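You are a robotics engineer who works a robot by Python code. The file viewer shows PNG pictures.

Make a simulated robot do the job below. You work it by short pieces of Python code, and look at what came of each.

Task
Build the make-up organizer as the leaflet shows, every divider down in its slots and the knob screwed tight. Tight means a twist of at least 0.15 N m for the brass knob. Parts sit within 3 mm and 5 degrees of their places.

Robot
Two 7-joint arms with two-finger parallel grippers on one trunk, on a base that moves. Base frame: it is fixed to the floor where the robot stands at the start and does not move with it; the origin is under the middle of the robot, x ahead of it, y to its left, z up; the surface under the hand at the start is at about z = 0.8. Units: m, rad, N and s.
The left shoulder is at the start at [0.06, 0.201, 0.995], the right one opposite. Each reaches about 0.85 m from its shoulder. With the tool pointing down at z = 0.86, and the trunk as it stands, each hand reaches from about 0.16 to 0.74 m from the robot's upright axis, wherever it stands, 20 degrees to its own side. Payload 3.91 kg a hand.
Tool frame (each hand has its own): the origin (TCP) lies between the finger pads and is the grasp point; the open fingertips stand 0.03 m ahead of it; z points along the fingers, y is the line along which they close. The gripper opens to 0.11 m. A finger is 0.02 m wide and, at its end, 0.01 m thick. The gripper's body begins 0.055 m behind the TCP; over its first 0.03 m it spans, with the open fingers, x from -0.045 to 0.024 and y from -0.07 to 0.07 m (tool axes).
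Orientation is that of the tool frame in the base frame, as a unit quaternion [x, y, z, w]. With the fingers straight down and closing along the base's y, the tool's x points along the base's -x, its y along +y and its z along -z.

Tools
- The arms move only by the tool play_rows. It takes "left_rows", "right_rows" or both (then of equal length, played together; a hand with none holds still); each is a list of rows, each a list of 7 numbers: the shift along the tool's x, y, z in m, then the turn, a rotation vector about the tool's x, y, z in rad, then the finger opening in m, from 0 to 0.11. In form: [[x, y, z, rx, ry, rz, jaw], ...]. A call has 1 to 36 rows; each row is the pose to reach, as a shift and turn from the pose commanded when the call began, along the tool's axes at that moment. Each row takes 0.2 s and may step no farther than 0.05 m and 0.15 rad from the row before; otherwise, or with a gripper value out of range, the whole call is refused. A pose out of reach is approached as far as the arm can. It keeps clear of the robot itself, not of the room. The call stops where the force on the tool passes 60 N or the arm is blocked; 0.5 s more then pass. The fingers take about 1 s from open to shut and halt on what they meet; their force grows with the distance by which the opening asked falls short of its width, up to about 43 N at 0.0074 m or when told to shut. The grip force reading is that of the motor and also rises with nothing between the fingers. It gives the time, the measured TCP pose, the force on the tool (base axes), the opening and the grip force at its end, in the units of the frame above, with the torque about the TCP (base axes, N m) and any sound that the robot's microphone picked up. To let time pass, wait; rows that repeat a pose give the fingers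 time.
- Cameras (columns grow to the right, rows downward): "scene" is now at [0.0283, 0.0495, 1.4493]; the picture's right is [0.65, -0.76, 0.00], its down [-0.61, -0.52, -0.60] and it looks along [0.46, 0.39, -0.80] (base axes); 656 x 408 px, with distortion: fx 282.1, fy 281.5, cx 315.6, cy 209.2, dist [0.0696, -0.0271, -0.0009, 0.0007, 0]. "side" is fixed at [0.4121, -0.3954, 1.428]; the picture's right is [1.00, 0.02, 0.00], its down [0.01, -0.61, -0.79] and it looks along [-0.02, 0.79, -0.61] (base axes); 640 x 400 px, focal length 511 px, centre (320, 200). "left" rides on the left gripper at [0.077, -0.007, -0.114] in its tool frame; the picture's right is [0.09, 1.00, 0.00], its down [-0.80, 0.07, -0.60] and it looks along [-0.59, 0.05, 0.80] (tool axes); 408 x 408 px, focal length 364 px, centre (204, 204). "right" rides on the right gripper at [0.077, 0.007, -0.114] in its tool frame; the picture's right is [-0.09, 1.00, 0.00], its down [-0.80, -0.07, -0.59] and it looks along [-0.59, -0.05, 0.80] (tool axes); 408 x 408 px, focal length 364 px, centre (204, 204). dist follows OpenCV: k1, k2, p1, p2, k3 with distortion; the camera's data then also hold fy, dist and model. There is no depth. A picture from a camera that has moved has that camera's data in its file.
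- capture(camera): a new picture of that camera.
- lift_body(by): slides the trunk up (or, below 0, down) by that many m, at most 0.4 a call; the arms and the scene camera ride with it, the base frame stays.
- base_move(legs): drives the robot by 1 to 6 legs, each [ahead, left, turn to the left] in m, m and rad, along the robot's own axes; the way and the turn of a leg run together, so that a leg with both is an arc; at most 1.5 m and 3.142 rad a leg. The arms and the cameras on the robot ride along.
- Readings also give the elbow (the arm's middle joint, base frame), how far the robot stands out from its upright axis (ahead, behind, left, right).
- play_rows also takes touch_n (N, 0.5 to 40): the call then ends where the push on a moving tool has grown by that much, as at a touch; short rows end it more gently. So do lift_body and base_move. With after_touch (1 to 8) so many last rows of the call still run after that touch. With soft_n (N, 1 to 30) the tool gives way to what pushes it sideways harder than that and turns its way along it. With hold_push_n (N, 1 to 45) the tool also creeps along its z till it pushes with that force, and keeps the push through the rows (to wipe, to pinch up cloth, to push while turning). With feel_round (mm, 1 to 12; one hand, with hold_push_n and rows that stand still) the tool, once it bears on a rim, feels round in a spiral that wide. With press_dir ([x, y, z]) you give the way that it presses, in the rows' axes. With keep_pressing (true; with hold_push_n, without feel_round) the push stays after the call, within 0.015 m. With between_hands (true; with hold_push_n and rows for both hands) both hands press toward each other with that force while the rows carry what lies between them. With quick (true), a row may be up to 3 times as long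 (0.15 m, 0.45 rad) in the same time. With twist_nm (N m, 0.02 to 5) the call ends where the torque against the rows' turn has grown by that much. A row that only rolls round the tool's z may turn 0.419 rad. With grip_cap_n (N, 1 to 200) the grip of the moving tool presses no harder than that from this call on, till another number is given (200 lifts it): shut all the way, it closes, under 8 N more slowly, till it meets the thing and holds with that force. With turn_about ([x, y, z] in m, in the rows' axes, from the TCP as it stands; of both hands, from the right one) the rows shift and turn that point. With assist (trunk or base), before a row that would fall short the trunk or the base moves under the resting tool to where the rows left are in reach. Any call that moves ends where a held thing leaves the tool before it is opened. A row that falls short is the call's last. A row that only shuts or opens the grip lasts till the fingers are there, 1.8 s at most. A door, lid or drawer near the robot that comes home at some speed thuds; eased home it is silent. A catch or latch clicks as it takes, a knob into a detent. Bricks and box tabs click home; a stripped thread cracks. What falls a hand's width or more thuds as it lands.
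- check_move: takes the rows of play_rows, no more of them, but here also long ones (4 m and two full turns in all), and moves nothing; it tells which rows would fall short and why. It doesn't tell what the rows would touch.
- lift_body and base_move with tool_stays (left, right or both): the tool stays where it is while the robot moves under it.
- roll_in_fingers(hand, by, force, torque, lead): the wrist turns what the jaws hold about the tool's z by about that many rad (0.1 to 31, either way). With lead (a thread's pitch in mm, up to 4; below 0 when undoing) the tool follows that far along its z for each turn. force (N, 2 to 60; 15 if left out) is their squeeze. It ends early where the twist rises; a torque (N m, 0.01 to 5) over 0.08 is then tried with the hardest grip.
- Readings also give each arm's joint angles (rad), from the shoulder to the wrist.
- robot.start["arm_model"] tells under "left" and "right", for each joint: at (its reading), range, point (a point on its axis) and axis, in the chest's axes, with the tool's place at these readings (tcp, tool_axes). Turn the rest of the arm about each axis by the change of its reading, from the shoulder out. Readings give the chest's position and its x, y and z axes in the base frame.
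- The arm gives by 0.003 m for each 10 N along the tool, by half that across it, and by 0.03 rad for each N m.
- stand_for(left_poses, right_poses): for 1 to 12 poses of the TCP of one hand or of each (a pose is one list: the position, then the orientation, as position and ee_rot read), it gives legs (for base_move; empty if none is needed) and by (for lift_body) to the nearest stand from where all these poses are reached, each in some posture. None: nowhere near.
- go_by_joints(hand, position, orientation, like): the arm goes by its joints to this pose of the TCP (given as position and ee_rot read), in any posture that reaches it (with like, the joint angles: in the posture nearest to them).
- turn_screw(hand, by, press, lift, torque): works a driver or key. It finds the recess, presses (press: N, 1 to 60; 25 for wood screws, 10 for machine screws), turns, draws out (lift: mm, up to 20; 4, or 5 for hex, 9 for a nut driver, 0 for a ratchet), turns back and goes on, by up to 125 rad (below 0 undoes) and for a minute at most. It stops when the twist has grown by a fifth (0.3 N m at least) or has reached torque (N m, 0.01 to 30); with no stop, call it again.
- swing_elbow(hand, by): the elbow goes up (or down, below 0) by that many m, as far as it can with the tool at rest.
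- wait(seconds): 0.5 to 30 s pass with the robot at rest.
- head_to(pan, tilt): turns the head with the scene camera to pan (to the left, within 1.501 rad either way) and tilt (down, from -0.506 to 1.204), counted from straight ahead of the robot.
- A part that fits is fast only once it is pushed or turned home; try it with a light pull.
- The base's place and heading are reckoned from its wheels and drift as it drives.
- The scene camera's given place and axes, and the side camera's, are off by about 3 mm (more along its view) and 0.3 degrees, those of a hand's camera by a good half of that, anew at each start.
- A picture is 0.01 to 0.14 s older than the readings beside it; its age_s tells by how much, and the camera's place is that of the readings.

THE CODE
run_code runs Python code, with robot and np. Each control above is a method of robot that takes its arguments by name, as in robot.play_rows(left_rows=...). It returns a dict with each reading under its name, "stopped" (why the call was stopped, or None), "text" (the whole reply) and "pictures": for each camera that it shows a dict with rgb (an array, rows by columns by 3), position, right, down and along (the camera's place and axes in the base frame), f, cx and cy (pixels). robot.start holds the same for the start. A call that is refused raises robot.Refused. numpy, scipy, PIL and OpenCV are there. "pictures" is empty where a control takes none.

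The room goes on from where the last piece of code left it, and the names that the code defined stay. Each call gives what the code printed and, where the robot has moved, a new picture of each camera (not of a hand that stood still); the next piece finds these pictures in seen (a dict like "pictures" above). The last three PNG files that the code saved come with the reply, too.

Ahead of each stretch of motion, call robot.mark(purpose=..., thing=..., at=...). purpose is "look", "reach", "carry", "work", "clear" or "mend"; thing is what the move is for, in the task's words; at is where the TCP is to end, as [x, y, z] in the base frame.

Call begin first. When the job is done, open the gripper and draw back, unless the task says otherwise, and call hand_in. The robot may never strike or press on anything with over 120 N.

Request:
begin()

```text
The code runs in /workdir/runs/start0.
time: 0.0
left_position: [0.3374, 0.454, 1.1161]
left_ee_rot: [0.0, 1.0, -0.001, -0.001]
left_wrist_force: [-0.3, -0.1, 0.2]
left_torque: [0.02, -0.01, 0.02]
left_opening: 0.11
left_finger_force: 0.1
left_joint angles: [0.391, -0.014, -0.03, 1.407, -0.319, 1.6, -0.454]
left_elbow: [0.0561, 0.3188, 1.3135]
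right_position: [0.3712, 0.0639, 1.1024]
right_ee_rot: [0.0, 1.0, 0.0, -0.002]
right_wrist_force: [0.1, -0.4, 0.4]
right_torque: [0.0, -0.03, -0.04]
right_opening: 0.11
right_finger_force: 0.1
right_joint angles: [-0.916, 0.536, -0.099, 1.319, -0.183, 1.55, 0.852]
right_elbow: [0.1622, -0.1717, 1.3147]
trunk travel left (down, up): [-0.439, 0.151]
robot x, y, heading: [0.002, 0.0005, -0.001]
stands out: [0.425, 0.287, 0.523, 0.297]
chest position: [0.0012, 0.002, 0.9946]
chest axes: [[1.0, 0.0, -0.0012], [0.0, 1.0, -0.0011], [0.0012, 0.0011, 1.0]]
head pan, tilt: [0.703, 0.925]
at 0 s; pictures: scene, right, left, side
```

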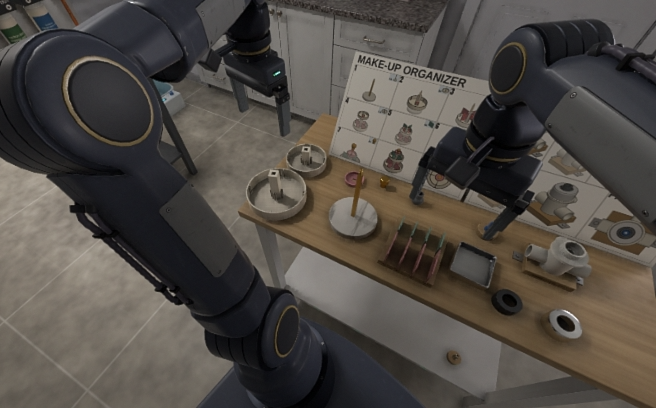

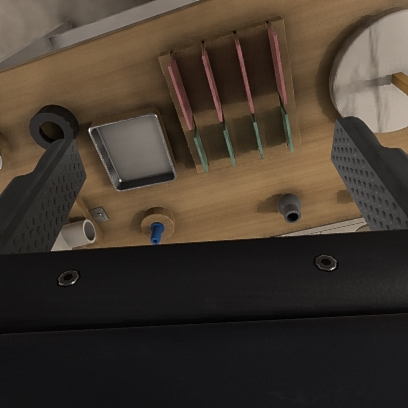

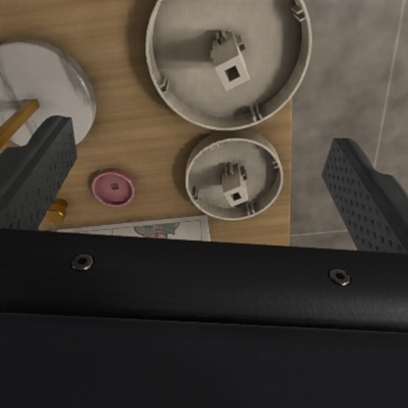

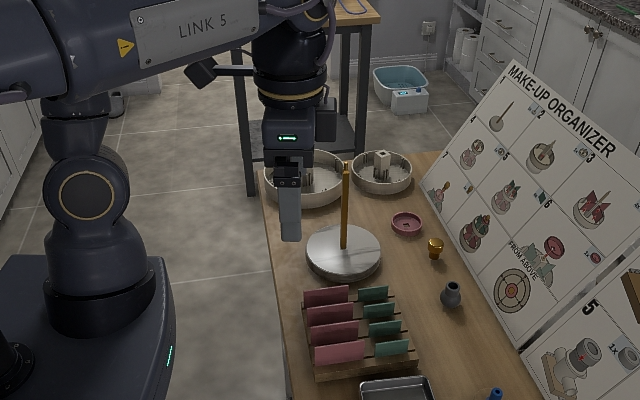

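```python
from PIL import Image
import cv2
print(robot.start.keys())
for k,v in robot.start.items():
    if k not in('pictures','text'): print(k,v)
P=robot.start['pictures']
for k,v in P.items():
    print(k,{a:b for a,b in v.items() if a!='rgb'})
def sv(p,name,box=None,s=3):
    im=p['rgb'] if isinstance(p,dict) else p
    if box: im=im[box[1]:box[3],box[0]:box[2]]
    im=cv2.resize(im,None,fx=s,fy=s,interpolation=cv2.INTER_CUBIC)
    Image.fromarray(im).save(name)
sv(P['side'],'a.png',(400,40,640,360),4)
sv(P['scene'],'b.png',(320,40,520,210),6)
sv(P['side'],'c.png',(240,130,480,400),4)
```

```text
dict_keys(['stopped', 'text', 'time', 'left_position', 'left_ee_rot', 'left_wrist_force', 'left_torque', 'left_opening', 'left_finger_force', 'left_joint angles', 'left_elbow', 'right_position', 'right_ee_rot', 'right_wrist_force', 'right_torque', 'right_opening', 'right_finger_force', 'right_joint angles', 'right_elbow', 'trunk travel left (down, up)', 'robot x, y, heading', 'stands out', 'chest position', 'chest axes', 'head pan, tilt', 'pictures', 'arm_model'])
stopped None
time 0.0
left_position [0.3374, 0.454, 1.1161]
left_ee_rot [0.0, 1.0, -0.001, -0.001]
left_wrist_force [-0.3, -0.1, 0.2]
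left_torque [0.02, -0.01, 0.02]
left_opening 0.11
left_finger_force 0.1
left_joint angles [0.391, -0.014, -0.03, 1.407, -0.319, 1.6, -0.454]
left_elbow [0.0561, 0.3188, 1.3135]
right_position [0.3712, 0.0639, 1.1024]
right_ee_rot [0.0, 1.0, 0.0, -0.002]
right_wrist_force [0.1, -0.4, 0.4]
right_torque [0.0, -0.03, -0.04]
right_opening 0.11
right_finger_force 0.1
right_joint angles [-0.916, 0.536, -0.099, 1.319, -0.183, 1.55, 0.852]
right_elbow [0.1622, -0.1717, 1.3147]
trunk travel left (down, up) [-0.439, 0.151]
robot x, y, heading [0.002, 0.0005, -0.001]
stands out [0.425, 0.287, 0.523, 0.297]
chest position [0.0012, 0.002, 0.9946]
chest axes [[1.0, 0.0, -0.0012], [0.0, 1.0, -0.0011], [0.0012, 0.0011, 1.0]]
head pan, tilt [0.703, 0.925]
arm_model {'left': {'at': [0.3906, -0.01414, -0.02915, 1.40639, -0.31905, 1.59994, -0.45309], 'range': [[-2.25147, 2.25147], [-1.46608, 2.05949], [-2.56563, 2.56563], [0.03491, 2.6529], [-2.86234, 2.86234], [-2.00713, 2.00713], [-3.00197, 3.00197]], 'point': [[0.059, 0.1453, -0.1507], [0.0588, 0.2003, 0.0005], [0.0573, 0.2345, 0.096], [0.054, 0.3141, 0.3187], [0.1437, 0.3578, 0.3218], [0.3344, 0.4507, 0.3284], [0.3345, 0.4507, 0.2584]], 'axis': [[-0.0011, 0.3419, 0.9398], [-0.3803, 0.869, -0.3166], [0.0142, -0.3368, -0.9415], [-0.4071, 0.8581, -0.3131], [-0.8987, -0.4376, -0.0309], [-0.4378, 0.8991, 0.0005], [-0.0015, -0.0012, 1.0]], 'slides': [False, False, False, False, False, False, False], 'tcp': [0.3347, 0.4509, 0.1234], 'tool_axes': [[-1.0, 0.0, -0.0015], [0.0, 1.0, 0.0012], [0.0015, 0.0012, -1.0]]}, 'right': {'at': [-0.91665, 0.53599, -0.09983, 1.31895, -0.18413, 1.5495, 0.8519], 'range': [[-2.25147, 2.25147], [-1.46608, 2.05949], [-2.56563, 2.56563], [0.03491, 2.6529], [-2.86234, 2.86234], [-2.00713, 2.00713], [-3.00197, 3.00197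]], 'point': [[0.059, -0.1472, -0.1511], [0.0588, -0.2025, 0.0001], [0.0902, -0.1939, 0.0961], [0.1634, -0.1738, 0.3202], [0.2292, -0.0987, 0.3182], [0.3688, 0.061, 0.3141], [0.3689, 0.0611, 0.2441]], 'axis': [[0.0011, 0.3439, -0.939], [-0.7938, 0.5714, 0.2083], [0.3096, 0.0849, 0.9471], [-0.7377, 0.6499, 0.1829], [0.6582, 0.7526, -0.0195], [-0.7527, 0.6583, -0.0001], [0.0013, 0.0014, -1.0]], 'slides': [False, False, False, False, False, False, False], 'tcp': [0.3691, 0.0613, 0.1091], 'tool_axes': [[-1.0, -0.0003, -0.0013], [-0.0003, 1.0, 0.0014], [0.0013, 0.0014, -1.0]]}}
scene {'position': array([0.0283, 0.0495, 1.4493]), 'right': array([ 6.464e-01, -7.630e-01,  1.000e-04]), 'down': array([-0.6103, -0.517 , -0.6002]), 'along': array([ 0.458 ,  0.3879, -0.7999]), 'f': 282.1, 'cx': 315.6, 'cy': 209.2, 'fy': 281.5, 'dist': array([ 0.0696, -0.0271, -0.0009,  0.0007,  0.    ]), 'model': 'radial', 'age_s': 0.027}
right {'position': array([0.2954, 0.0694, 1.2171]), 'right': array([ 8.760e-02,  9.961e-01, -2.000e-04]), 'down': array([ 0.8022, -0.0704,  0.5929]), 'along': array([ 0.5906, -0.0521, -0.8052]), 'f': 363.8, 'cx': 204.0, 'cy': 204.0, 'age_s': 0.044}
left {'position': array([0.2604, 0.4468, 1.2305]), 'right': array([-8.820e-02,  9.961e-01, -7.000e-04]), 'down': array([0.8012, 0.0713, 0.5941]), 'along': array([ 0.5918,  0.0518, -0.8044]), 'f': 363.8, 'cx': 204.0, 'cy': 204.0, 'age_s': 0.019}
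side {'position': array([ 0.4121, -0.3954,  1.428 ]), 'right': array([0.9998, 0.0207, 0.    ]), 'down': array([ 0.0126, -0.6066, -0.7949]), 'along': array([-0.0164,  0.7947, -0.6068]), 'f': 511.1, 'cx': 320.0, 'cy': 200.0, 'age_s': 0.044}
at 0 s; pictures: a.png, b.png, c.png
```

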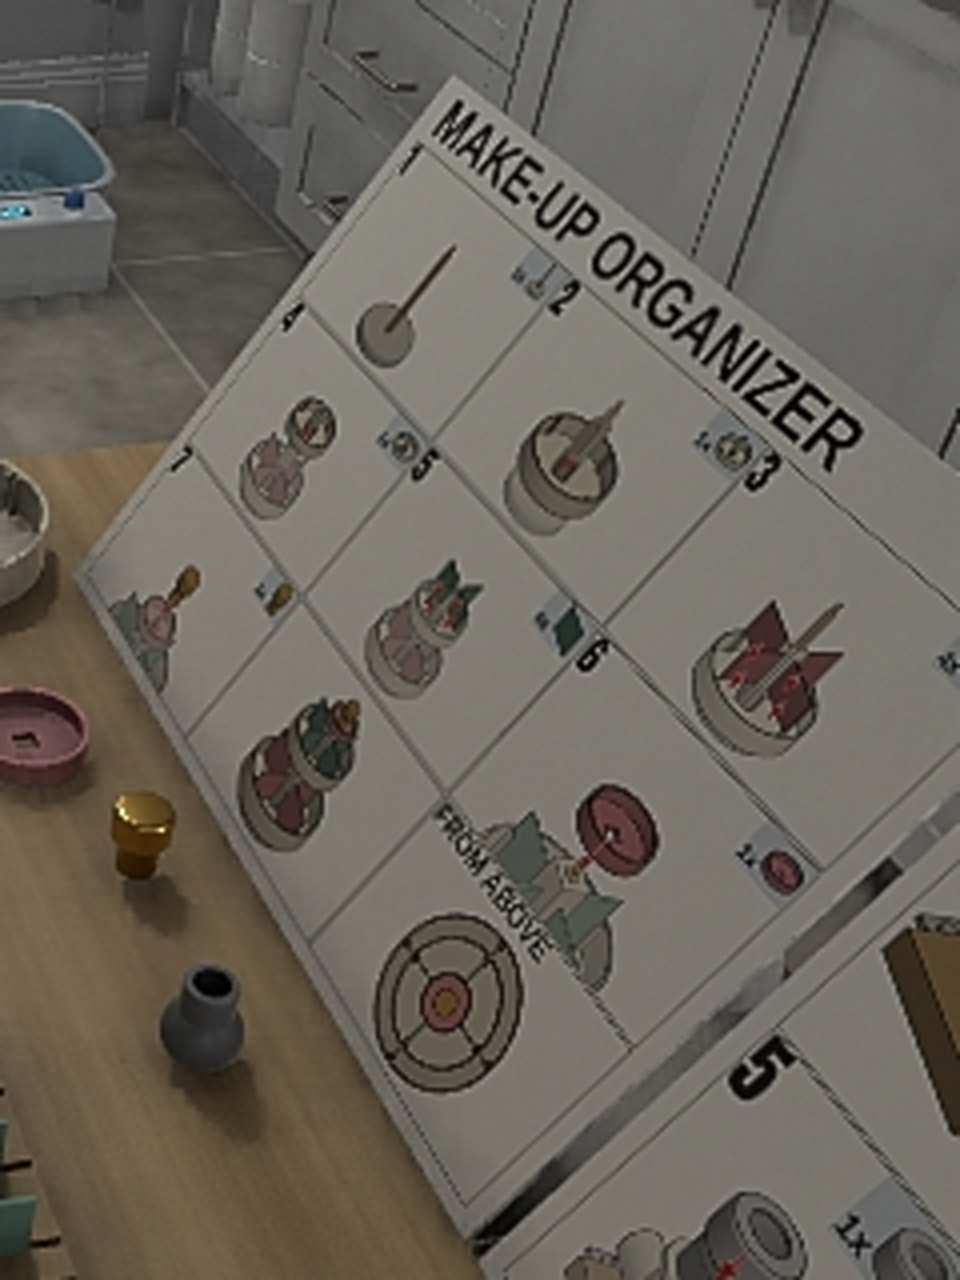

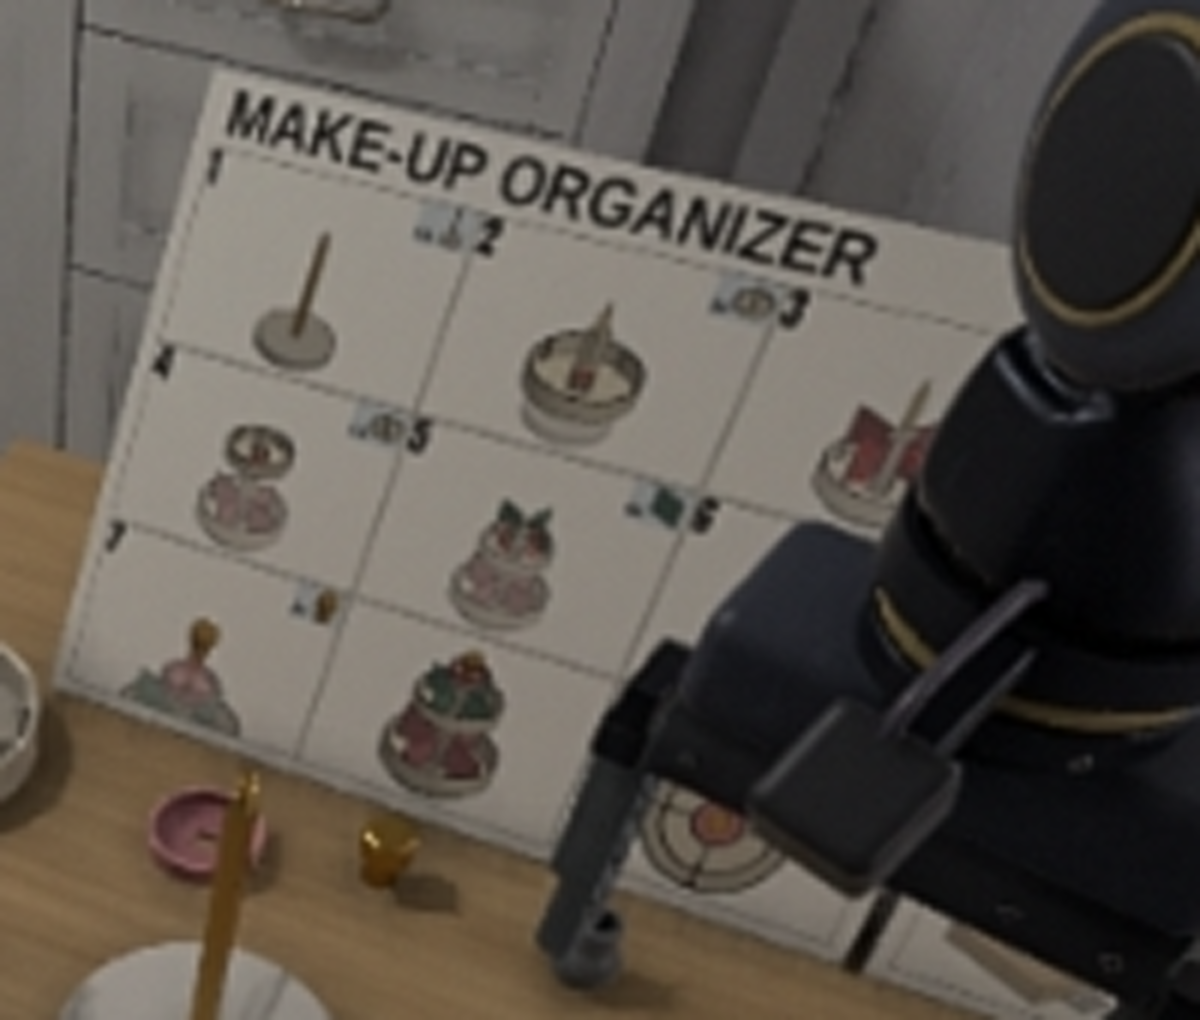

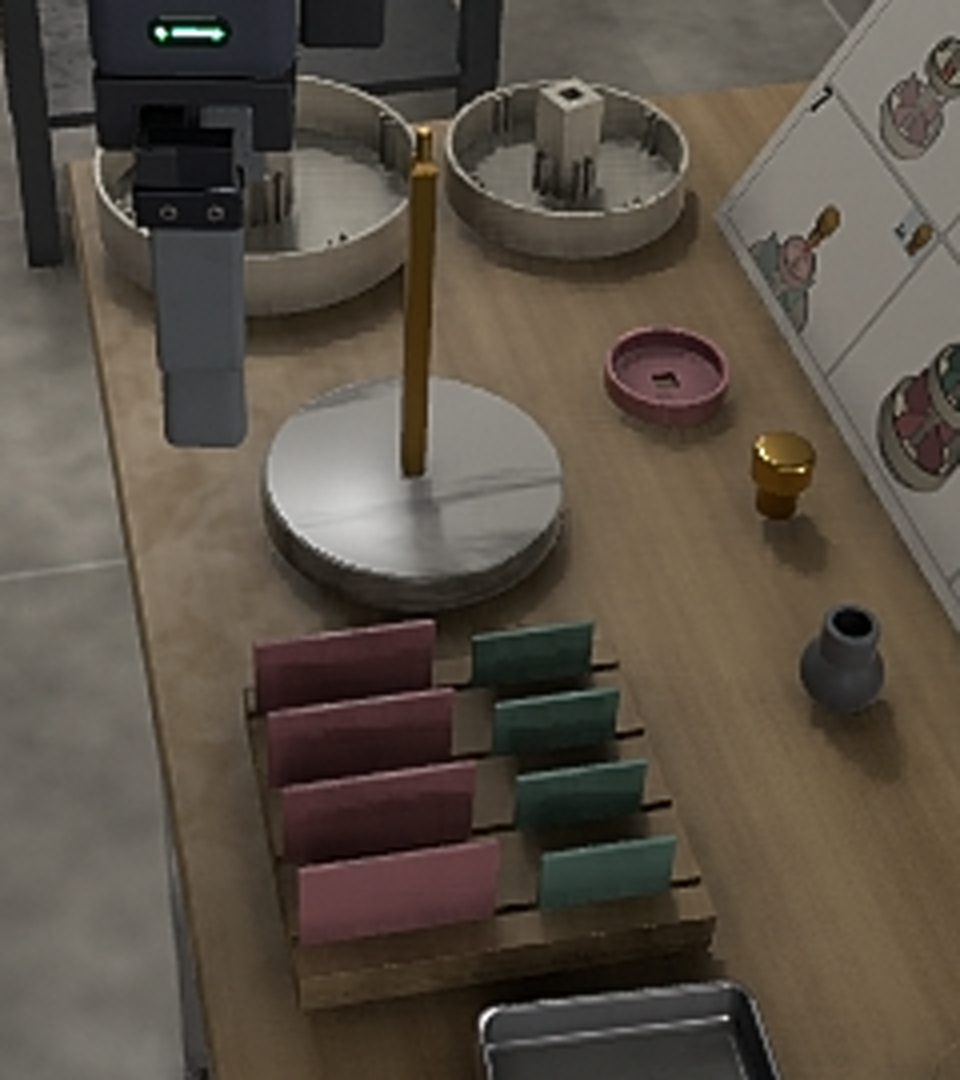

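```python
sv(P['left'],'a.png',(0,0,330,250),4)
sv(P['right'],'b.png',(130,0,408,240),4)
sv(P['scene'],'c.png',(230,130,460,300),6)
```

```text
at 0 s; pictures: a.png, b.png, c.png
```

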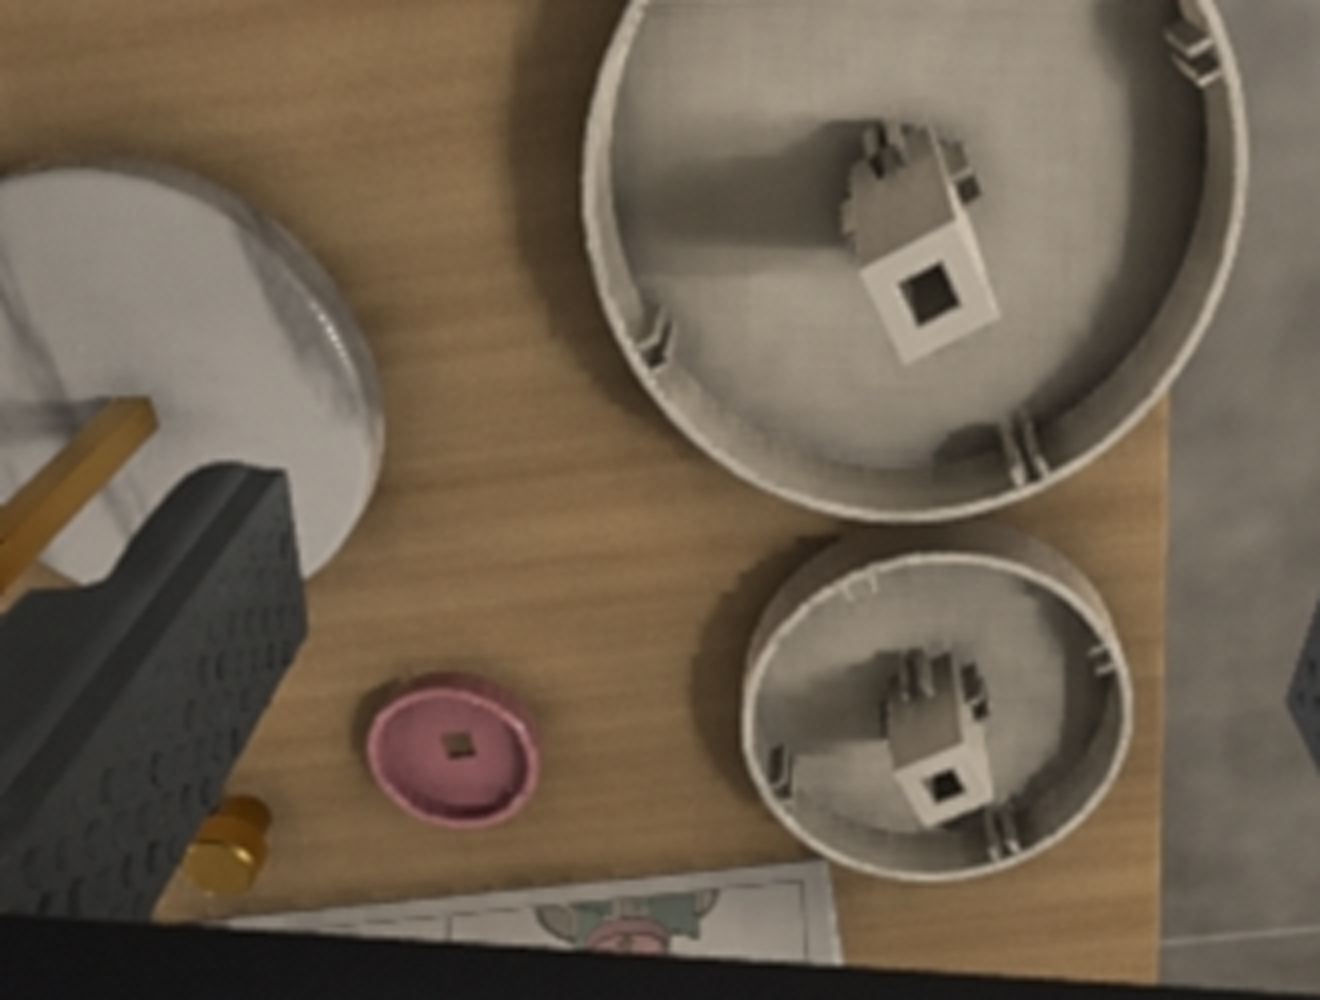

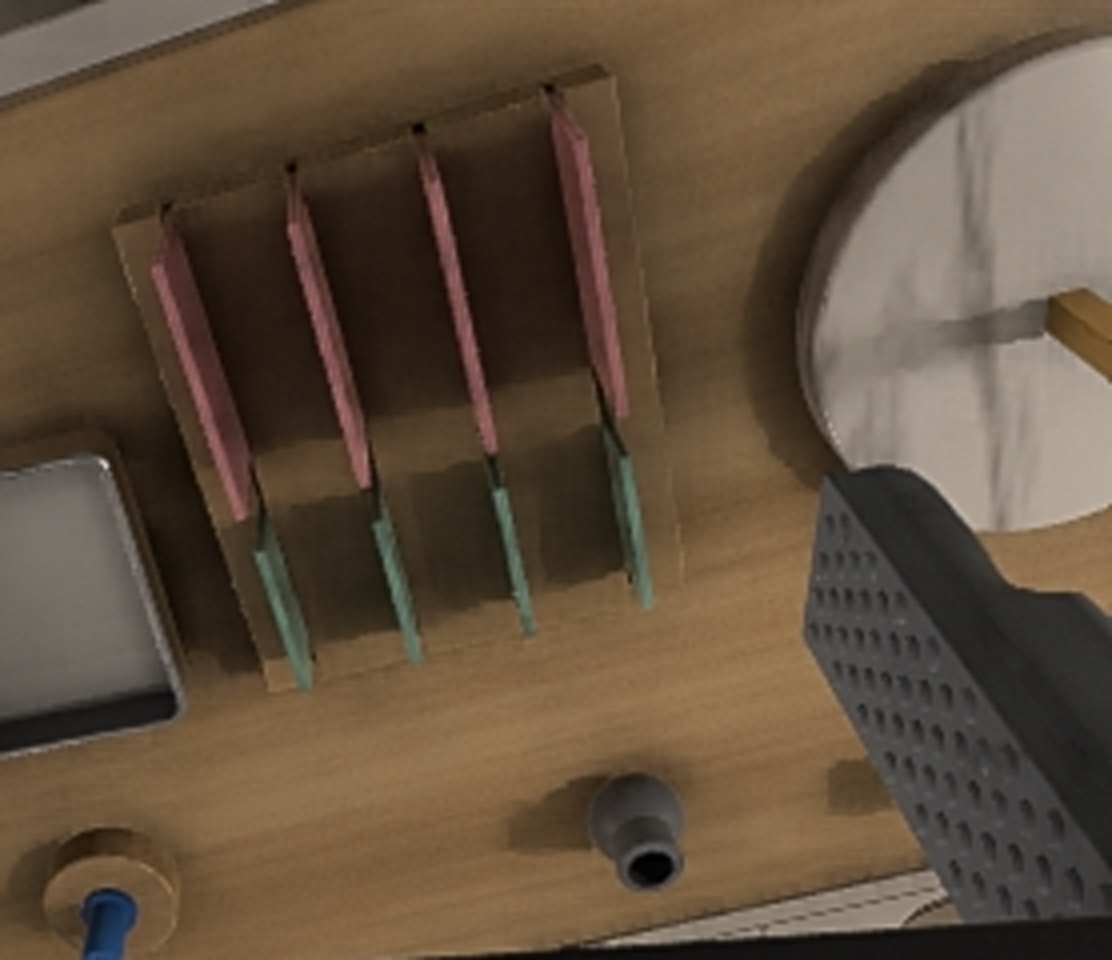

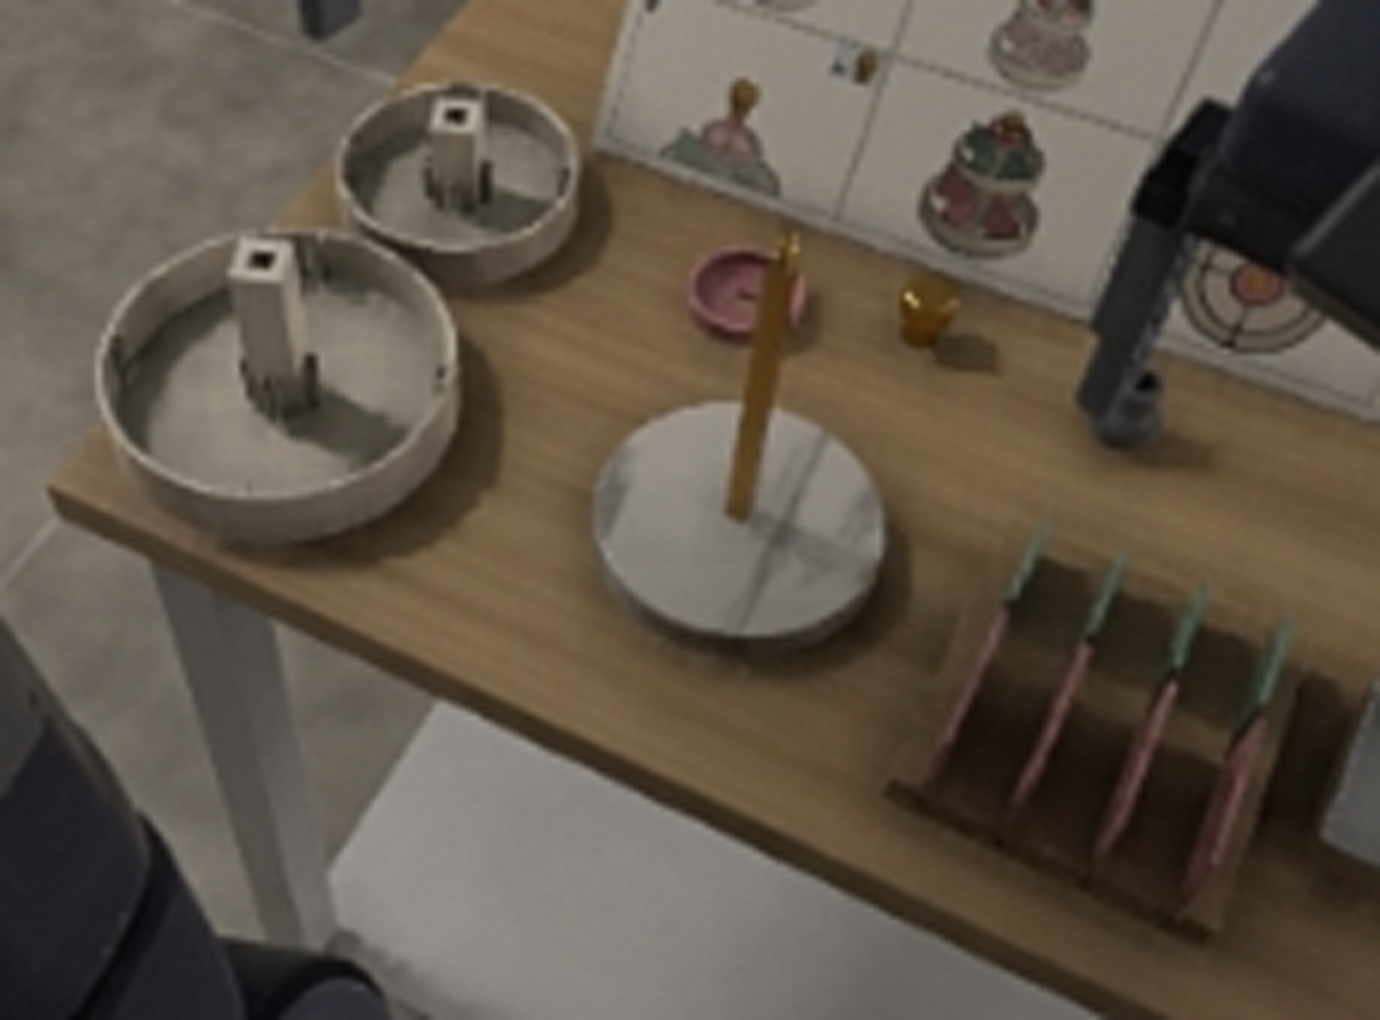

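```python
from scipy.spatial.transform import Rotation as R
from scipy.optimize import least_squares
np.set_printoptions(precision=4,suppress=True)
def camR(c):
    M=np.array([c['right'],c['down'],c['along']],float)
    U,_,Vt=np.linalg.svd(M); return U@Vt
def proj(c,X):
    X=np.atleast_2d(np.array(X,float)); p=(X-np.array(c['position']))@camR(c).T
    x=p[:,0]/p[:,2]; y=p[:,1]/p[:,2]
    if 'dist' in c:
        k1,k2,p1,p2,k3=c['dist']; r2=x*x+y*y; f=1+k1*r2+k2*r2**2+k3*r2**3
        x,y=x*f+2*p1*x*y+p2*(r2+2*x*x), y*f+p1*(r2+2*y*y)+2*p2*x*y
    return np.stack([c['f']*x+c['cx'],c.get('fy',c['f'])*y+c['cy']],1)
def ray(c,u,v):
    xd=(u-c['cx'])/c['f']; yd=(v-c['cy'])/c.get('fy',c['f']); x,y=xd,yd
    if 'dist' in c:
        k1,k2,p1,p2,k3=c['dist']
        for i in range(20):
            r2=x*x+y*y; f=1+k1*r2+k2*r2**2+k3*r2**3
            x,y=(xd-2*p1*x*y-p2*(r2+2*x*x))/f,(yd-p1*(r2+2*y*y)-2*p2*x*y)/f
    d=camR(c).T@np.array([x,y,1.]); return np.array(c['position'],float),d/np.linalg.norm(d)
def onz(c,u,v,z):
    o,d=ray(c,u,v); return o+d*(z-o[2])/d[2]
def tri(obs):
    A=np.zeros((3,3));b=np.zeros(3)
    for c,u,v in obs:
        o,d=ray(c,u,v); M=np.eye(3)-np.outer(d,d); A+=M;b+=M@o
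    X=np.linalg.solve(A,b)
    return X,[np.round(proj(c,X)[0]-[u,v],1) for c,u,v in obs]
L=lambda x,y:(P['left'],x/4,y/4)
Rr=lambda x,y:(P['right'],130+x/4,y/4)
Sc=lambda x,y:(P['scene'],230+x/6,130+y/6)
Sd=lambda x,y:(P['side'],240+x/4,130+y/4)
print('big hub top',tri([L(929,293),Sc(262,259)]))
print('small hub top',tri([L(944,785),Sc(456,115),Sd(570,94)]))
print('dish hole',tri([L(459,745),Sd(666,378),Sc(748,294)]))
print('knob top',tri([L(221,865),Sd(783,450),Sc(929,292)]))
print('post top',tri([Sd(424,131),Sc(791,233)]))
print('post shoulder',tri([Sd(424,170),Sc(784,272)]))
print('post foot',tri([Sd(414,468),Sc(740,512),Rr(1070,315),L(135,415)]))
for n,o in dict(p1n=[Sd(255,644),Rr(580,137)],p1f=[Sd(434,620),Rr(622,416)],p4n=[Sd(300,869),Rr(158,266)],p4f=[Sd(498,842),Rr(241,518)],
  g1n=[Sd(472,637),Rr(625,456)],g1f=[Sd(593,623),Rr(650,606)],g4n=[Sd(541,853),Rr(260,552)],g4f=[Sd(675,837),Rr(305,690)],
  rackc=[Sd(300,975),Rr(114,230)],rackc2=[Sd(715,918),Rr(270,691)],rackb=[Sd(303,1010),Rr(122,208)]).items(): print(n,tri(o))
```

```text
big hub top (array([0.3587, 0.4792, 0.902 ]), [array([-1.5,  2.7]), array([-0.9,  0.4])])
small hub top (array([0.5223, 0.5094, 0.8592]), [array([-0.5,  2.7]), array([-0.6,  0.4]), array([-0.5,  0.6])])
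dish hole (array([0.5592, 0.3454, 0.8057]), [array([-0.8,  3.4]), array([-0.4,  0.5]), array([-1. ,  0.9])])
knob top (array([0.5977, 0.2661, 0.832 ]), [array([-0.4,  2.5]), array([-0.6,  0.7]), array([-0.7,  0.5])])
post top (array([0.4385, 0.262 , 0.9987]), [array([ 0.1, -0.2]), array([-0. ,  0.1])])
post shoulder (array([0.4384, 0.262 , 0.9796]), [array([-0.3,  0.4]), array([ 0. , -0.4])])
post foot (array([0.4372, 0.2635, 0.8221]), [array([-1.3,  0.2]), array([-0.8, -0.2]), array([-2.3,  0.7]), array([0.3, 2.3])])
p1n (array([0.3753, 0.1287, 0.8552]), [array([-1.1,  0.5]), array([0.7, 2. ])])
p1f (array([0.4426, 0.1413, 0.8559]), [array([-1. ,  0.7]), array([0.8, 1.6])])
p4n (array([0.395 , 0.0278, 0.8561]), [array([-1.2,  0.5]), array([0.8, 1.8])])
p4f (array([0.4621, 0.0405, 0.8554]), [array([-1. ,  0.6]), array([0.7, 1.3])])
g1n (array([0.4582, 0.1447, 0.8436]), [array([-0.6,  0.4]), array([0.5, 1. ])])
g1f (array([0.5055, 0.1544, 0.842 ]), [array([-0.6,  0.5]), array([0.5, 0.9])])
g4n (array([0.4775, 0.0439, 0.8453]), [array([-1. ,  0.6]), array([0.7, 1.3])])
g4f (array([0.5246, 0.0527, 0.8436]), [array([-0.9,  0.7]), array([0.6, 1.2])])
rackc (array([0.3952, 0.0132, 0.8178]), [array([-1.2,  0.5]), array([0.7, 1.6])])
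rackc2 (array([0.5403, 0.0399, 0.8161]), [array([-0.7,  0.5]), array([0.4, 0.8])])
rackb (array([0.3956, 0.0134, 0.7965]), [array([-1.6,  0.6]), array([0.9, 2.1])])
at 0 s; pictures: none, as the robot has not moved
```

```python
def sq(c,pts,z):
    X=np.array([onz(c,u,v,z) for u,v in pts]); E=np.roll(X,-1,0)-X
    return X.mean(0),np.linalg.norm(E,axis=1),np.degrees(np.arctan2(E[:,1],E[:,0]))
print(sq(P['left'],np.array([(861,265),(953,219),(998,316),(907,363)])/4,0.897))
print(sq(P['left'],np.array([(900,281),(940,261),(959,303),(919,324)])/4,0.897))
print(sq(P['left'],np.array([(894,772),(967,740),(993,795),(922,826)])/4,0.859))
print(sq(P['left'],np.array([(442,738),(467,731),(476,753),(450,759)])/4,0.803))
sv(P['side'],'a.png',(325,155,365,260),12)
sv(P['right'],'b.png',(378,60,408,100),24)
sv(P['left'],'c.png',(0,90,50,155),16)
```

```text
(array([0.3575, 0.4809, 0.897 ]), array([0.0222, 0.0239, 0.023 , 0.0247]), array([ 121.178 ,   33.5243,  -56.9003, -148.3048]))
(array([0.3576, 0.4808, 0.897 ]), array([0.0098, 0.0104, 0.01  , 0.0107]), array([ 121.5041,   32.3989,  -56.8295, -149.01  ]))
(array([0.5177, 0.5094, 0.859 ]), array([0.0249, 0.0227, 0.0249, 0.023 ]), array([ 123.5493,   29.601 ,  -55.7232, -150.3183]))
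(array([0.5552, 0.3461, 0.803 ]), array([0.0097, 0.0095, 0.0099, 0.009 ]), array([ 112.7475,   16.4146,  -69.9347, -165.5207]))
at 0 s; pictures: a.png, b.png, c.png
```

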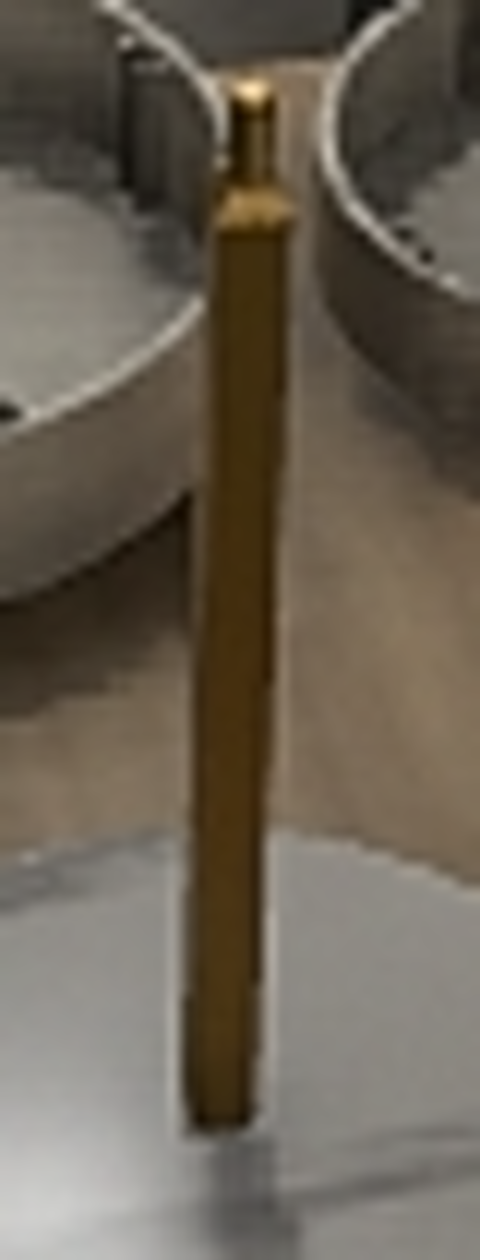

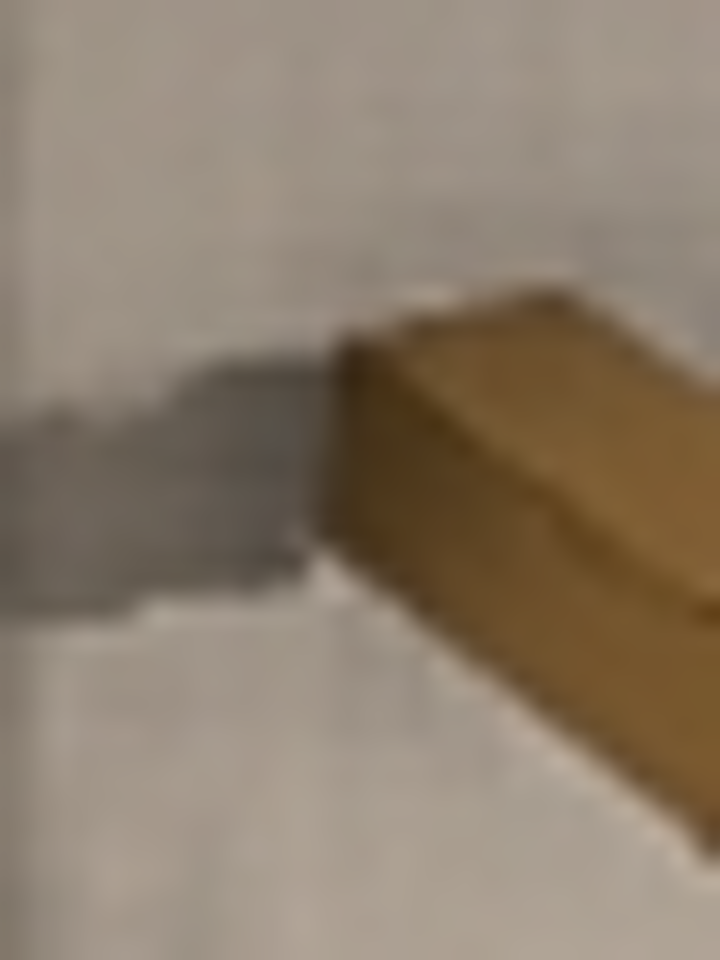

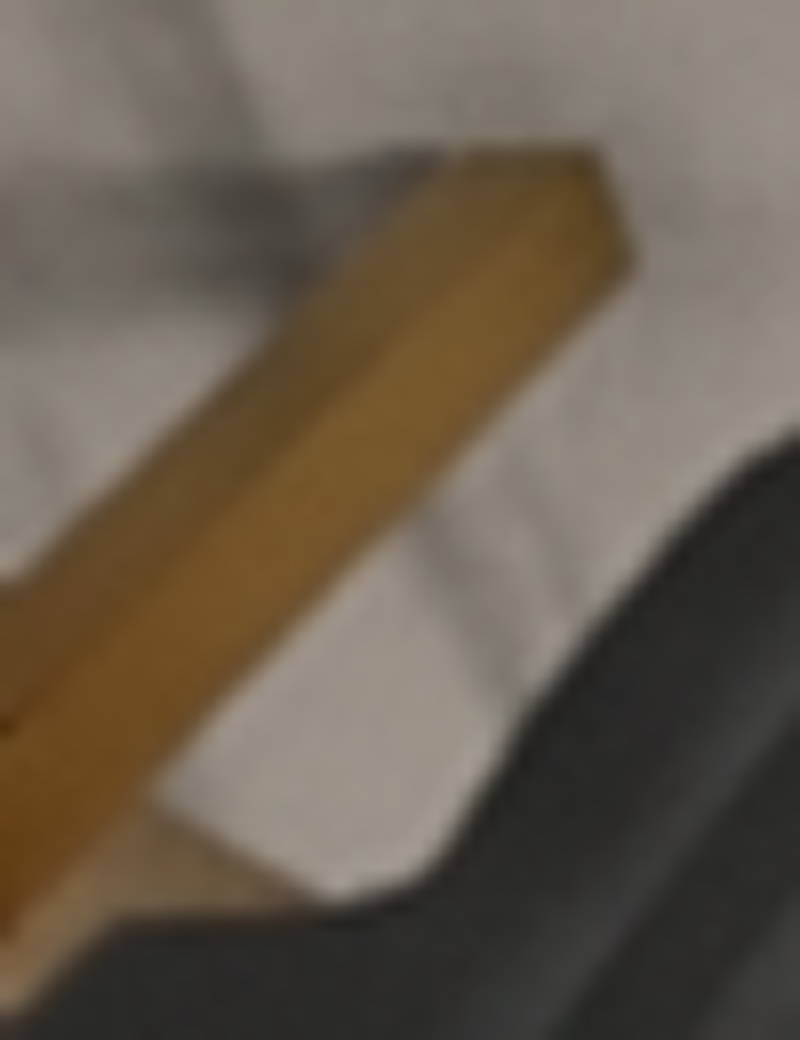

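```python
for c,pts in ((P['right'],np.array([(320,545),(345,340),(560,283)])/24+[378,60]),(P['left'],np.array([(450,155),(595,143),(638,268)])/16+[0,90])):
    print(sq(c,pts,0.82))
def Rt(az,th=0.):
    a=np.radians(az);t=np.radians(th);h=np.array([np.cos(a),np.sin(a),0]);Z=np.array([0,0,1.])
    x=np.cos(t)*h+np.sin(t)*Z; z=np.sin(t)*h-np.cos(t)*Z
    return R.from_matrix(np.array([x,np.cross(z,x),z]).T)
ST=dict(robot.start)
def pose(h,s=None):
    s=s or ST
    return np.array(s[h+'_position'],float),R.from_quat(s[h+'_ee_rot'])
def row(p0,R0,p,Rm,j):
    return [float(a) for a in list(R0.inv().apply(np.array(p)-p0))+list((R0.inv()*Rm).as_rotvec())+[j]]
AM=robot.start['arm_model']
def fk(h,q,chest=None):
    m=AM[h]; T=np.eye(4); pts=[]
    for i in range(7):
        a=np.array(m['axis'][i]);a=a/np.linalg.norm(a);p=np.array(m['point'][i])
        pts.append(T[:3,:3]@p+T[:3,3])
        Ri=R.from_rotvec(a*(q[i]-m['at'][i])).as_matrix();Ti=np.eye(4);Ti[:3,:3]=Ri;Ti[:3,3]=p-Ri@p;T=T@Ti
    c=np.array(ST['chest position']) if chest is None else chest; C=np.array(ST['chest axes']).T
    return C@(T[:3,:3]@m['tcp']+T[:3,3])+c,R.from_matrix(C@T[:3,:3]@np.array(m['tool_axes']).T),np.array(pts)@C.T+c
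def ik(h,p,Rm,q0,chest=None):
    rg=np.array(AM[h]['range']);q0=np.clip(q0,rg[:,0]+1e-3,rg[:,1]-1e-3)
    def f(q):
        a,b,_=fk(h,q,chest); return np.r_[(a-p)*100,(b.inv()*Rm).as_rotvec()*20,(q-q0)*0.05]
    r=least_squares(f,q0,bounds=(rg[:,0],rg[:,1])); return r.x,np.abs(r.fun[:6]).max()
p0,R0=pose('left')
for a1,a2 in((212,190),(302,280),(122,100)):
    W=[((0.358,0.48,0.96),Rt(a1,30)),((0.358,0.48,0.90),Rt(a1,30)),((0.358,0.48,1.1),Rt(a1,30)),((0.438,0.262,1.11),Rt(a2,30)),((0.438,0.262,0.92),Rt(a2,30)),((0.438,0.262,1.05),Rt(a2,30)),((0.52,0.51,0.86),Rt(a1,30))]
    q=np.array(ST['left_joint angles'])
    for p,r in W:
        q,e=ik('left',np.array(p),r,q);print(a1,q.round(2),round(e,3))
    print(robot.check_move(left_rows=[row(p0,R0,p,r,0.06) for p,r in W])['text'])
```

```text
(array([0.4345, 0.2636, 0.82  ]), array([0.0093, 0.0092, 0.0137]), array([-174.6556,  100.8027,  -36.547 ]))
(array([0.4328, 0.2647, 0.82  ]), array([0.0108, 0.0094, 0.0142]), array([  99.8092,    8.6827, -121.769 ]))
212 [ 0.49  0.49 -0.18  1.25 -0.22  1.73 -0.02] 0.0
212 [ 0.52  0.57 -0.18  1.31 -0.22  1.58 -0.02] 0.0
212 [-0.02  0.47 -0.93  1.02 -0.    2.01 -0.26] 1.214
212 [-0.46  0.54 -0.69  1.11  0.    2.01  0.03] 1.242
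212 [-0.32  0.74 -0.65  1.41  0.07  1.57 -0.04] 0.0
212 [-0.4   0.6  -0.68  1.19  0.02  1.92  0.  ] 0.0
212 [ 0.5   1.21 -0.33  0.24  0.    2.01 -0.03] 0.687
left hand would fall short: row 3, 4, 7 (row 3: joint 6 at its end (1 is at the shoulder); short by 0.034 m and 0.0 rad; no clear posture reaches the last pose from here; it does with the base 0.1 m ahead and 0.0 to the left; it does with the tool turned by [0.471, -0.14, -0.192] rad about the base axes; with assist the robot looks for a place from which the rows are in reach)
302 [ 0.6   0.24 -0.34  1.57  0.37  1.29  1.06] 0.0
302 [ 0.65  0.34 -0.34  1.63  0.43  1.15  0.95] 0.0
302 [ 0.54  0.12 -0.29  1.28  0.3   1.64  1.29] 0.0
302 [ 0.13  0.15 -0.01  1.43  0.18  1.5   1.58] 0.0
302 [ 0.28  0.35 -0.04  1.79  0.24  0.99  1.29] 0.0
302 [0.2  0.18 0.   1.58 0.19 1.33 1.5 ] 0.0
302 [ 0.69  0.77 -0.06  1.02  0.31  1.23  1.26] 0.0
every row is in reach
122 [ 0.36  0.27  0.01  1.72 -0.88  1.31 -1.  ] 0.0
122 [ 0.39  0.37 -0.02  1.78 -0.94  1.16 -0.89] 0.0
122 [ 0.28  0.15  0.06  1.43 -0.84  1.67 -1.22] 0.0
122 [-0.14  0.35  0.28  1.42 -0.85  1.84 -1.  ] 0.0
122 [-0.02  0.54  0.22  1.77 -0.94  1.37 -0.69] 0.0
122 [-0.09  0.38  0.27  1.57 -0.85  1.68 -0.9 ] 0.0
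122 [ 0.4   0.86  0.09  1.06 -0.93  1.38 -1.04] 0.0
every row is in reach
at 0 s; pictures: scene, side
```

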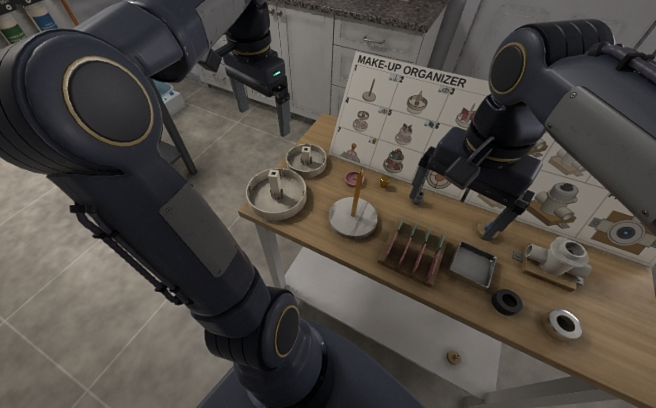

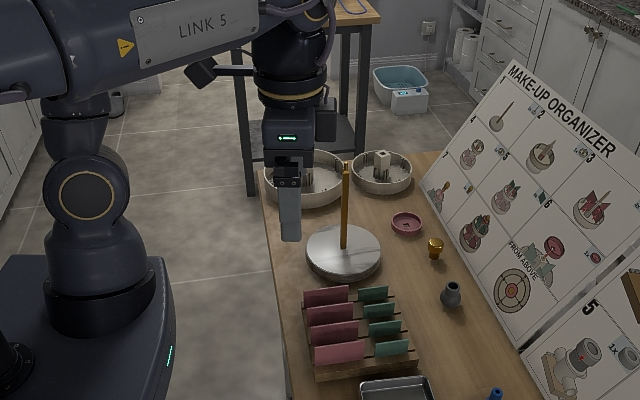

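```python
def cap(name,n=1):
    ims=[]
    for i in range(n):
        r=robot.capture(camera=name);c=dict(r['pictures'][name]);ims.append(c['rgb'].astype(np.float32))
    c['rgb']=np.mean(ims,0).round().astype(np.uint8); c['sd']=float(np.std(ims,0).mean()); return c
S0=cap('side',6);print(S0['sd'])
src=np.float32([(422,143),(76,575),(470,1205),(606,625),(448,792),(303,600),(430,440)])/4+[400,40]
dst=np.float32([(0,0),(0,3),(3,3),(2,1),(2,2),(1,2),(1,1)])*[440,320]+[20,100]
H,_=cv2.findHomography(src,dst)
im=cv2.warpPerspective(S0['rgb'],H,(1360,1100),flags=cv2.INTER_CUBIC)
Image.fromarray(np.clip(im*1.7,0,255).astype(np.uint8)).save('a.png')
```

```text
0.6749868392944336
at 0 s; pictures: a.png
```

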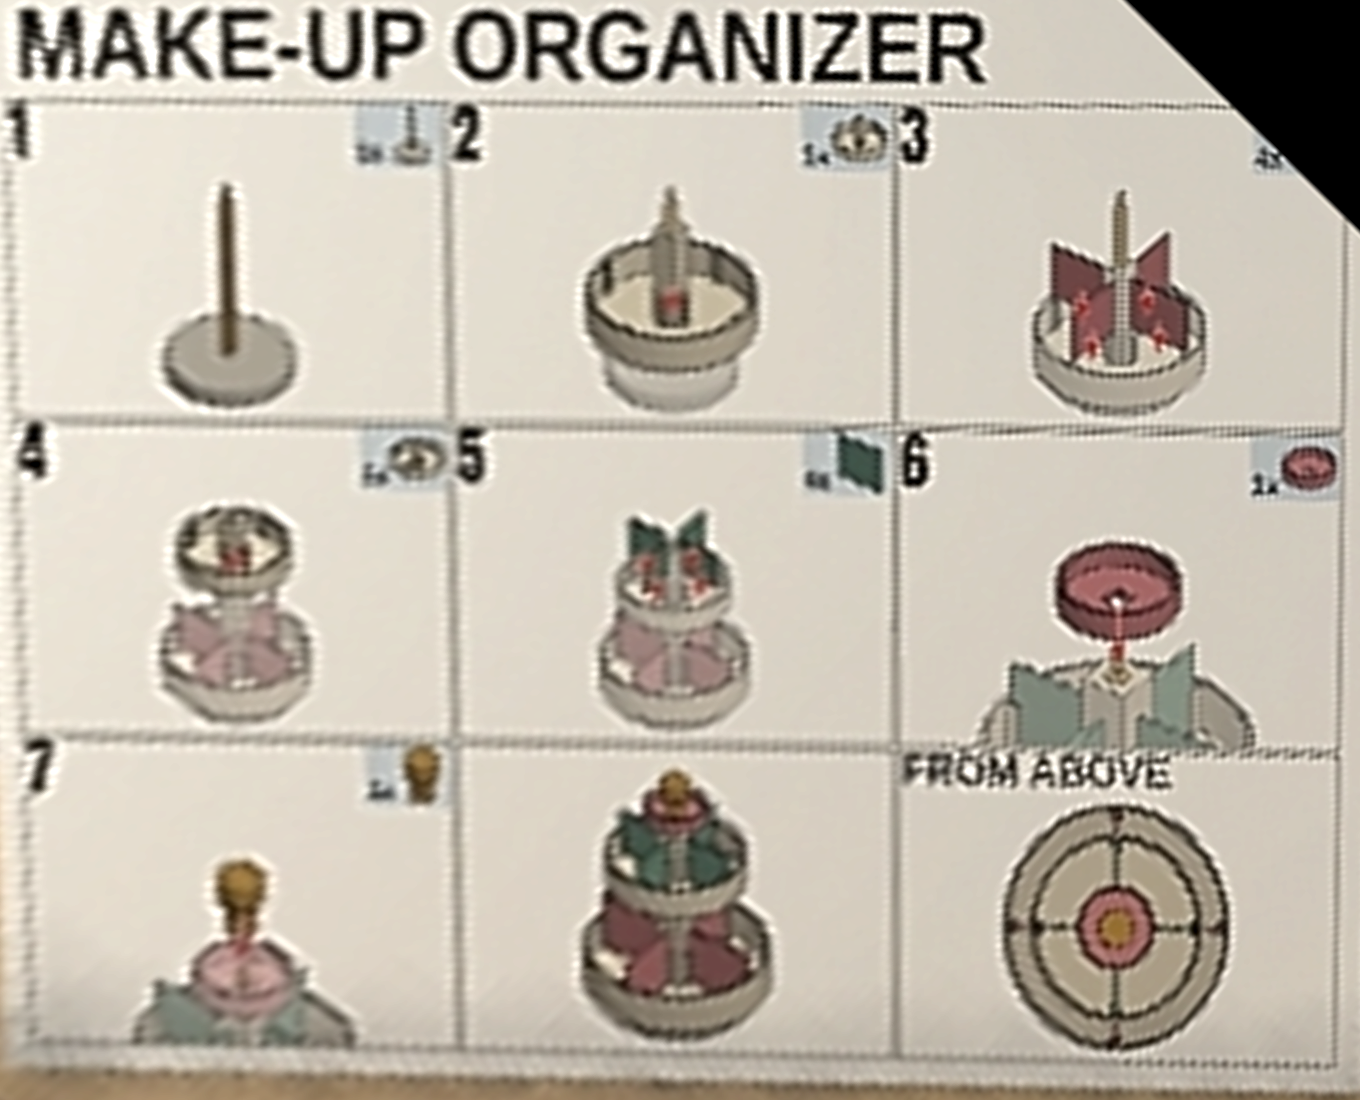

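```python
from scipy.spatial.transform import Slerp
JAW={'left':0.11,'right':0.11}
LOG=[]
def upd(r):
    ST.update({k:v for k,v in r.items() if k!='pictures'}); LOG.append(r); return r
def rep(h,r=None):
    r=r or ST;p,Q=pose(h,r);M=Q.as_matrix()
    print(h,'t',r['time'],'p',p,'az %.2f tilt %.2f roll %.2f'%((np.degrees(np.arctan2(M[1,1],M[0,1]))+90)%360,np.degrees(np.arcsin(M[2,0])),np.degrees(np.arcsin(M[2,1]))),'F',r[h+'_wrist_force'],'T',r[h+'_torque'],'open',r[h+'_opening'],r[h+'_finger_force'],'stop',r['stopped'],[ (k,v) for k,v in r.items() if 'sound' in k or 'hear' in k])
def path(h,W,v=0.04,w=0.14,blend=0.0,ease=True):
    """W: list of (pos,Rot,jaw). returns list of poses, one per row"""
    p0,R0=pose(h);K=[(p0,R0,JAW[h])]
    for p,r,j in W: K.append((np.array(p,float),r if r is not None else K[-1][1],j if j is not None else K[-1][2]))
    D=[]
    for a,b in zip(K[:-1],K[1:]):
        dr=(a[1].inv()*b[1]).as_rotvec()
        n=max(np.linalg.norm(b[0]-a[0])/v,np.linalg.norm(dr)/w,0.3); m=int(np.ceil(n*20))
        for s in np.arange(m)/m: D.append(np.r_[a[0]+(b[0]-a[0])*s,(a[1]*R.from_rotvec(dr*s)).as_quat(),a[2]+(b[2]-a[2])*s])
    D.append(np.r_[K[-1][0],K[-1][1].as_quat(),K[-1][2]]);D=np.array(D)
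    for i in range(1,len(D)):
        if D[i,3:7]@D[i-1,3:7]<0:D[i,3:7]*=-1
    k=int(max(blend,1.5 if ease else 0)*20)
    if k>1:
        E=np.vstack([np.repeat(D[:1],k-1,0),D,np.repeat(D[-1:],k-1,0)])
        D=np.stack([np.convolve(E[:,i],np.ones(k)/k,'valid') for i in range(8)],1)
    N=int(np.ceil((len(D)-1)/20));t=np.linspace(0,len(D)-1,N+1)[1:]
    D=np.stack([np.interp(t,np.arange(len(D)),D[:,i]) for i in range(8)],1)
    return [(d[:3],R.from_quat(d[3:7]),float(np.clip(round(d[7],5),0,0.11))) for d in D]
def play(paths,show=True,**kw):
    n=max(len(p) for p in paths.values())
    paths={h:p+[p[-1]]*(n-len(p)) for h,p in paths.items()}
    for i in range(0,n,36):
        a={}
        for h,p in paths.items():
            p0,R0=pose(h);a[h+'_rows']=[row(p0,R0,*x) for x in p[i:i+36]]
        r=upd(robot.play_rows(**a,**kw))
        for h in paths: JAW[h]=a[h+'_rows'][-1][6]
        if r['stopped']:break
    if show:
        for h in paths:rep(h,r)
    return r
def go(h,W,v=0.04,w=0.14,blend=0.,ease=True,**kw): return play({h:path(h,W,v,w,blend,ease)},**kw)
G=np.array([0,0,0.015])
Rg=Rt(302,30)
tgt=np.array([0.359,0.480,0.945])-Rg.apply(G)
robot.mark(purpose='reach',thing='large tray',at=list(np.array([0.359,0.480,0.885])-Rg.apply(G)))
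r=go('left',[(tgt,Rg,0.055)])
print(r['text'])
```

```text
left t 3.9 p [0.355  0.487  0.9595] az 302.18 tilt 30.00 roll -0.14 F [-0.7, 0.2, 0.8] T [-0.02, 0.0, 0.02] open 0.0564 0.1 stop None []
time: 3.9
left_position: [0.355, 0.487, 0.9595]
left_ee_rot: [0.845, -0.467, 0.227, 0.124]
left_wrist_force: [-0.7, 0.2, 0.8]
left_torque: [-0.02, 0.0, 0.02]
left_opening: 0.0564
left_finger_force: 0.1
left_joint angles: [0.621, 0.244, -0.337, 1.56, 0.374, 1.29, 1.042]
left_elbow: [0.1252, 0.3571, 1.2884]
right_position: [0.3711, 0.0642, 1.1021]
right_ee_rot: [0.0, 1.0, -0.001, -0.002]
right_wrist_force: [0.3, 0.4, -0.1]
right_torque: [0.02, -0.02, 0.0]
right_opening: 0.11
right_finger_force: 0.0
right_joint angles: [-0.916, 0.536, -0.099, 1.319, -0.183, 1.55, 0.852]
right_elbow: [0.1622, -0.1717, 1.3147]
left joints allow a turn about the tool's z of: [4.189, -2.094]
trunk travel left (down, up): [-0.439, 0.151]
robot x, y, heading: [0.002, 0.0005, -0.001]
stands out: [0.425, 0.287, 0.633, 0.297]
chest position: [0.0013, 0.0022, 0.9946]
chest axes: [[1.0, 0.0, -0.0013], [0.0, 1.0, -0.0013], [0.0013, 0.0013, 1.0]]
head pan, tilt: [0.703, 0.925]
at 4 s; pictures: scene, left, side
```

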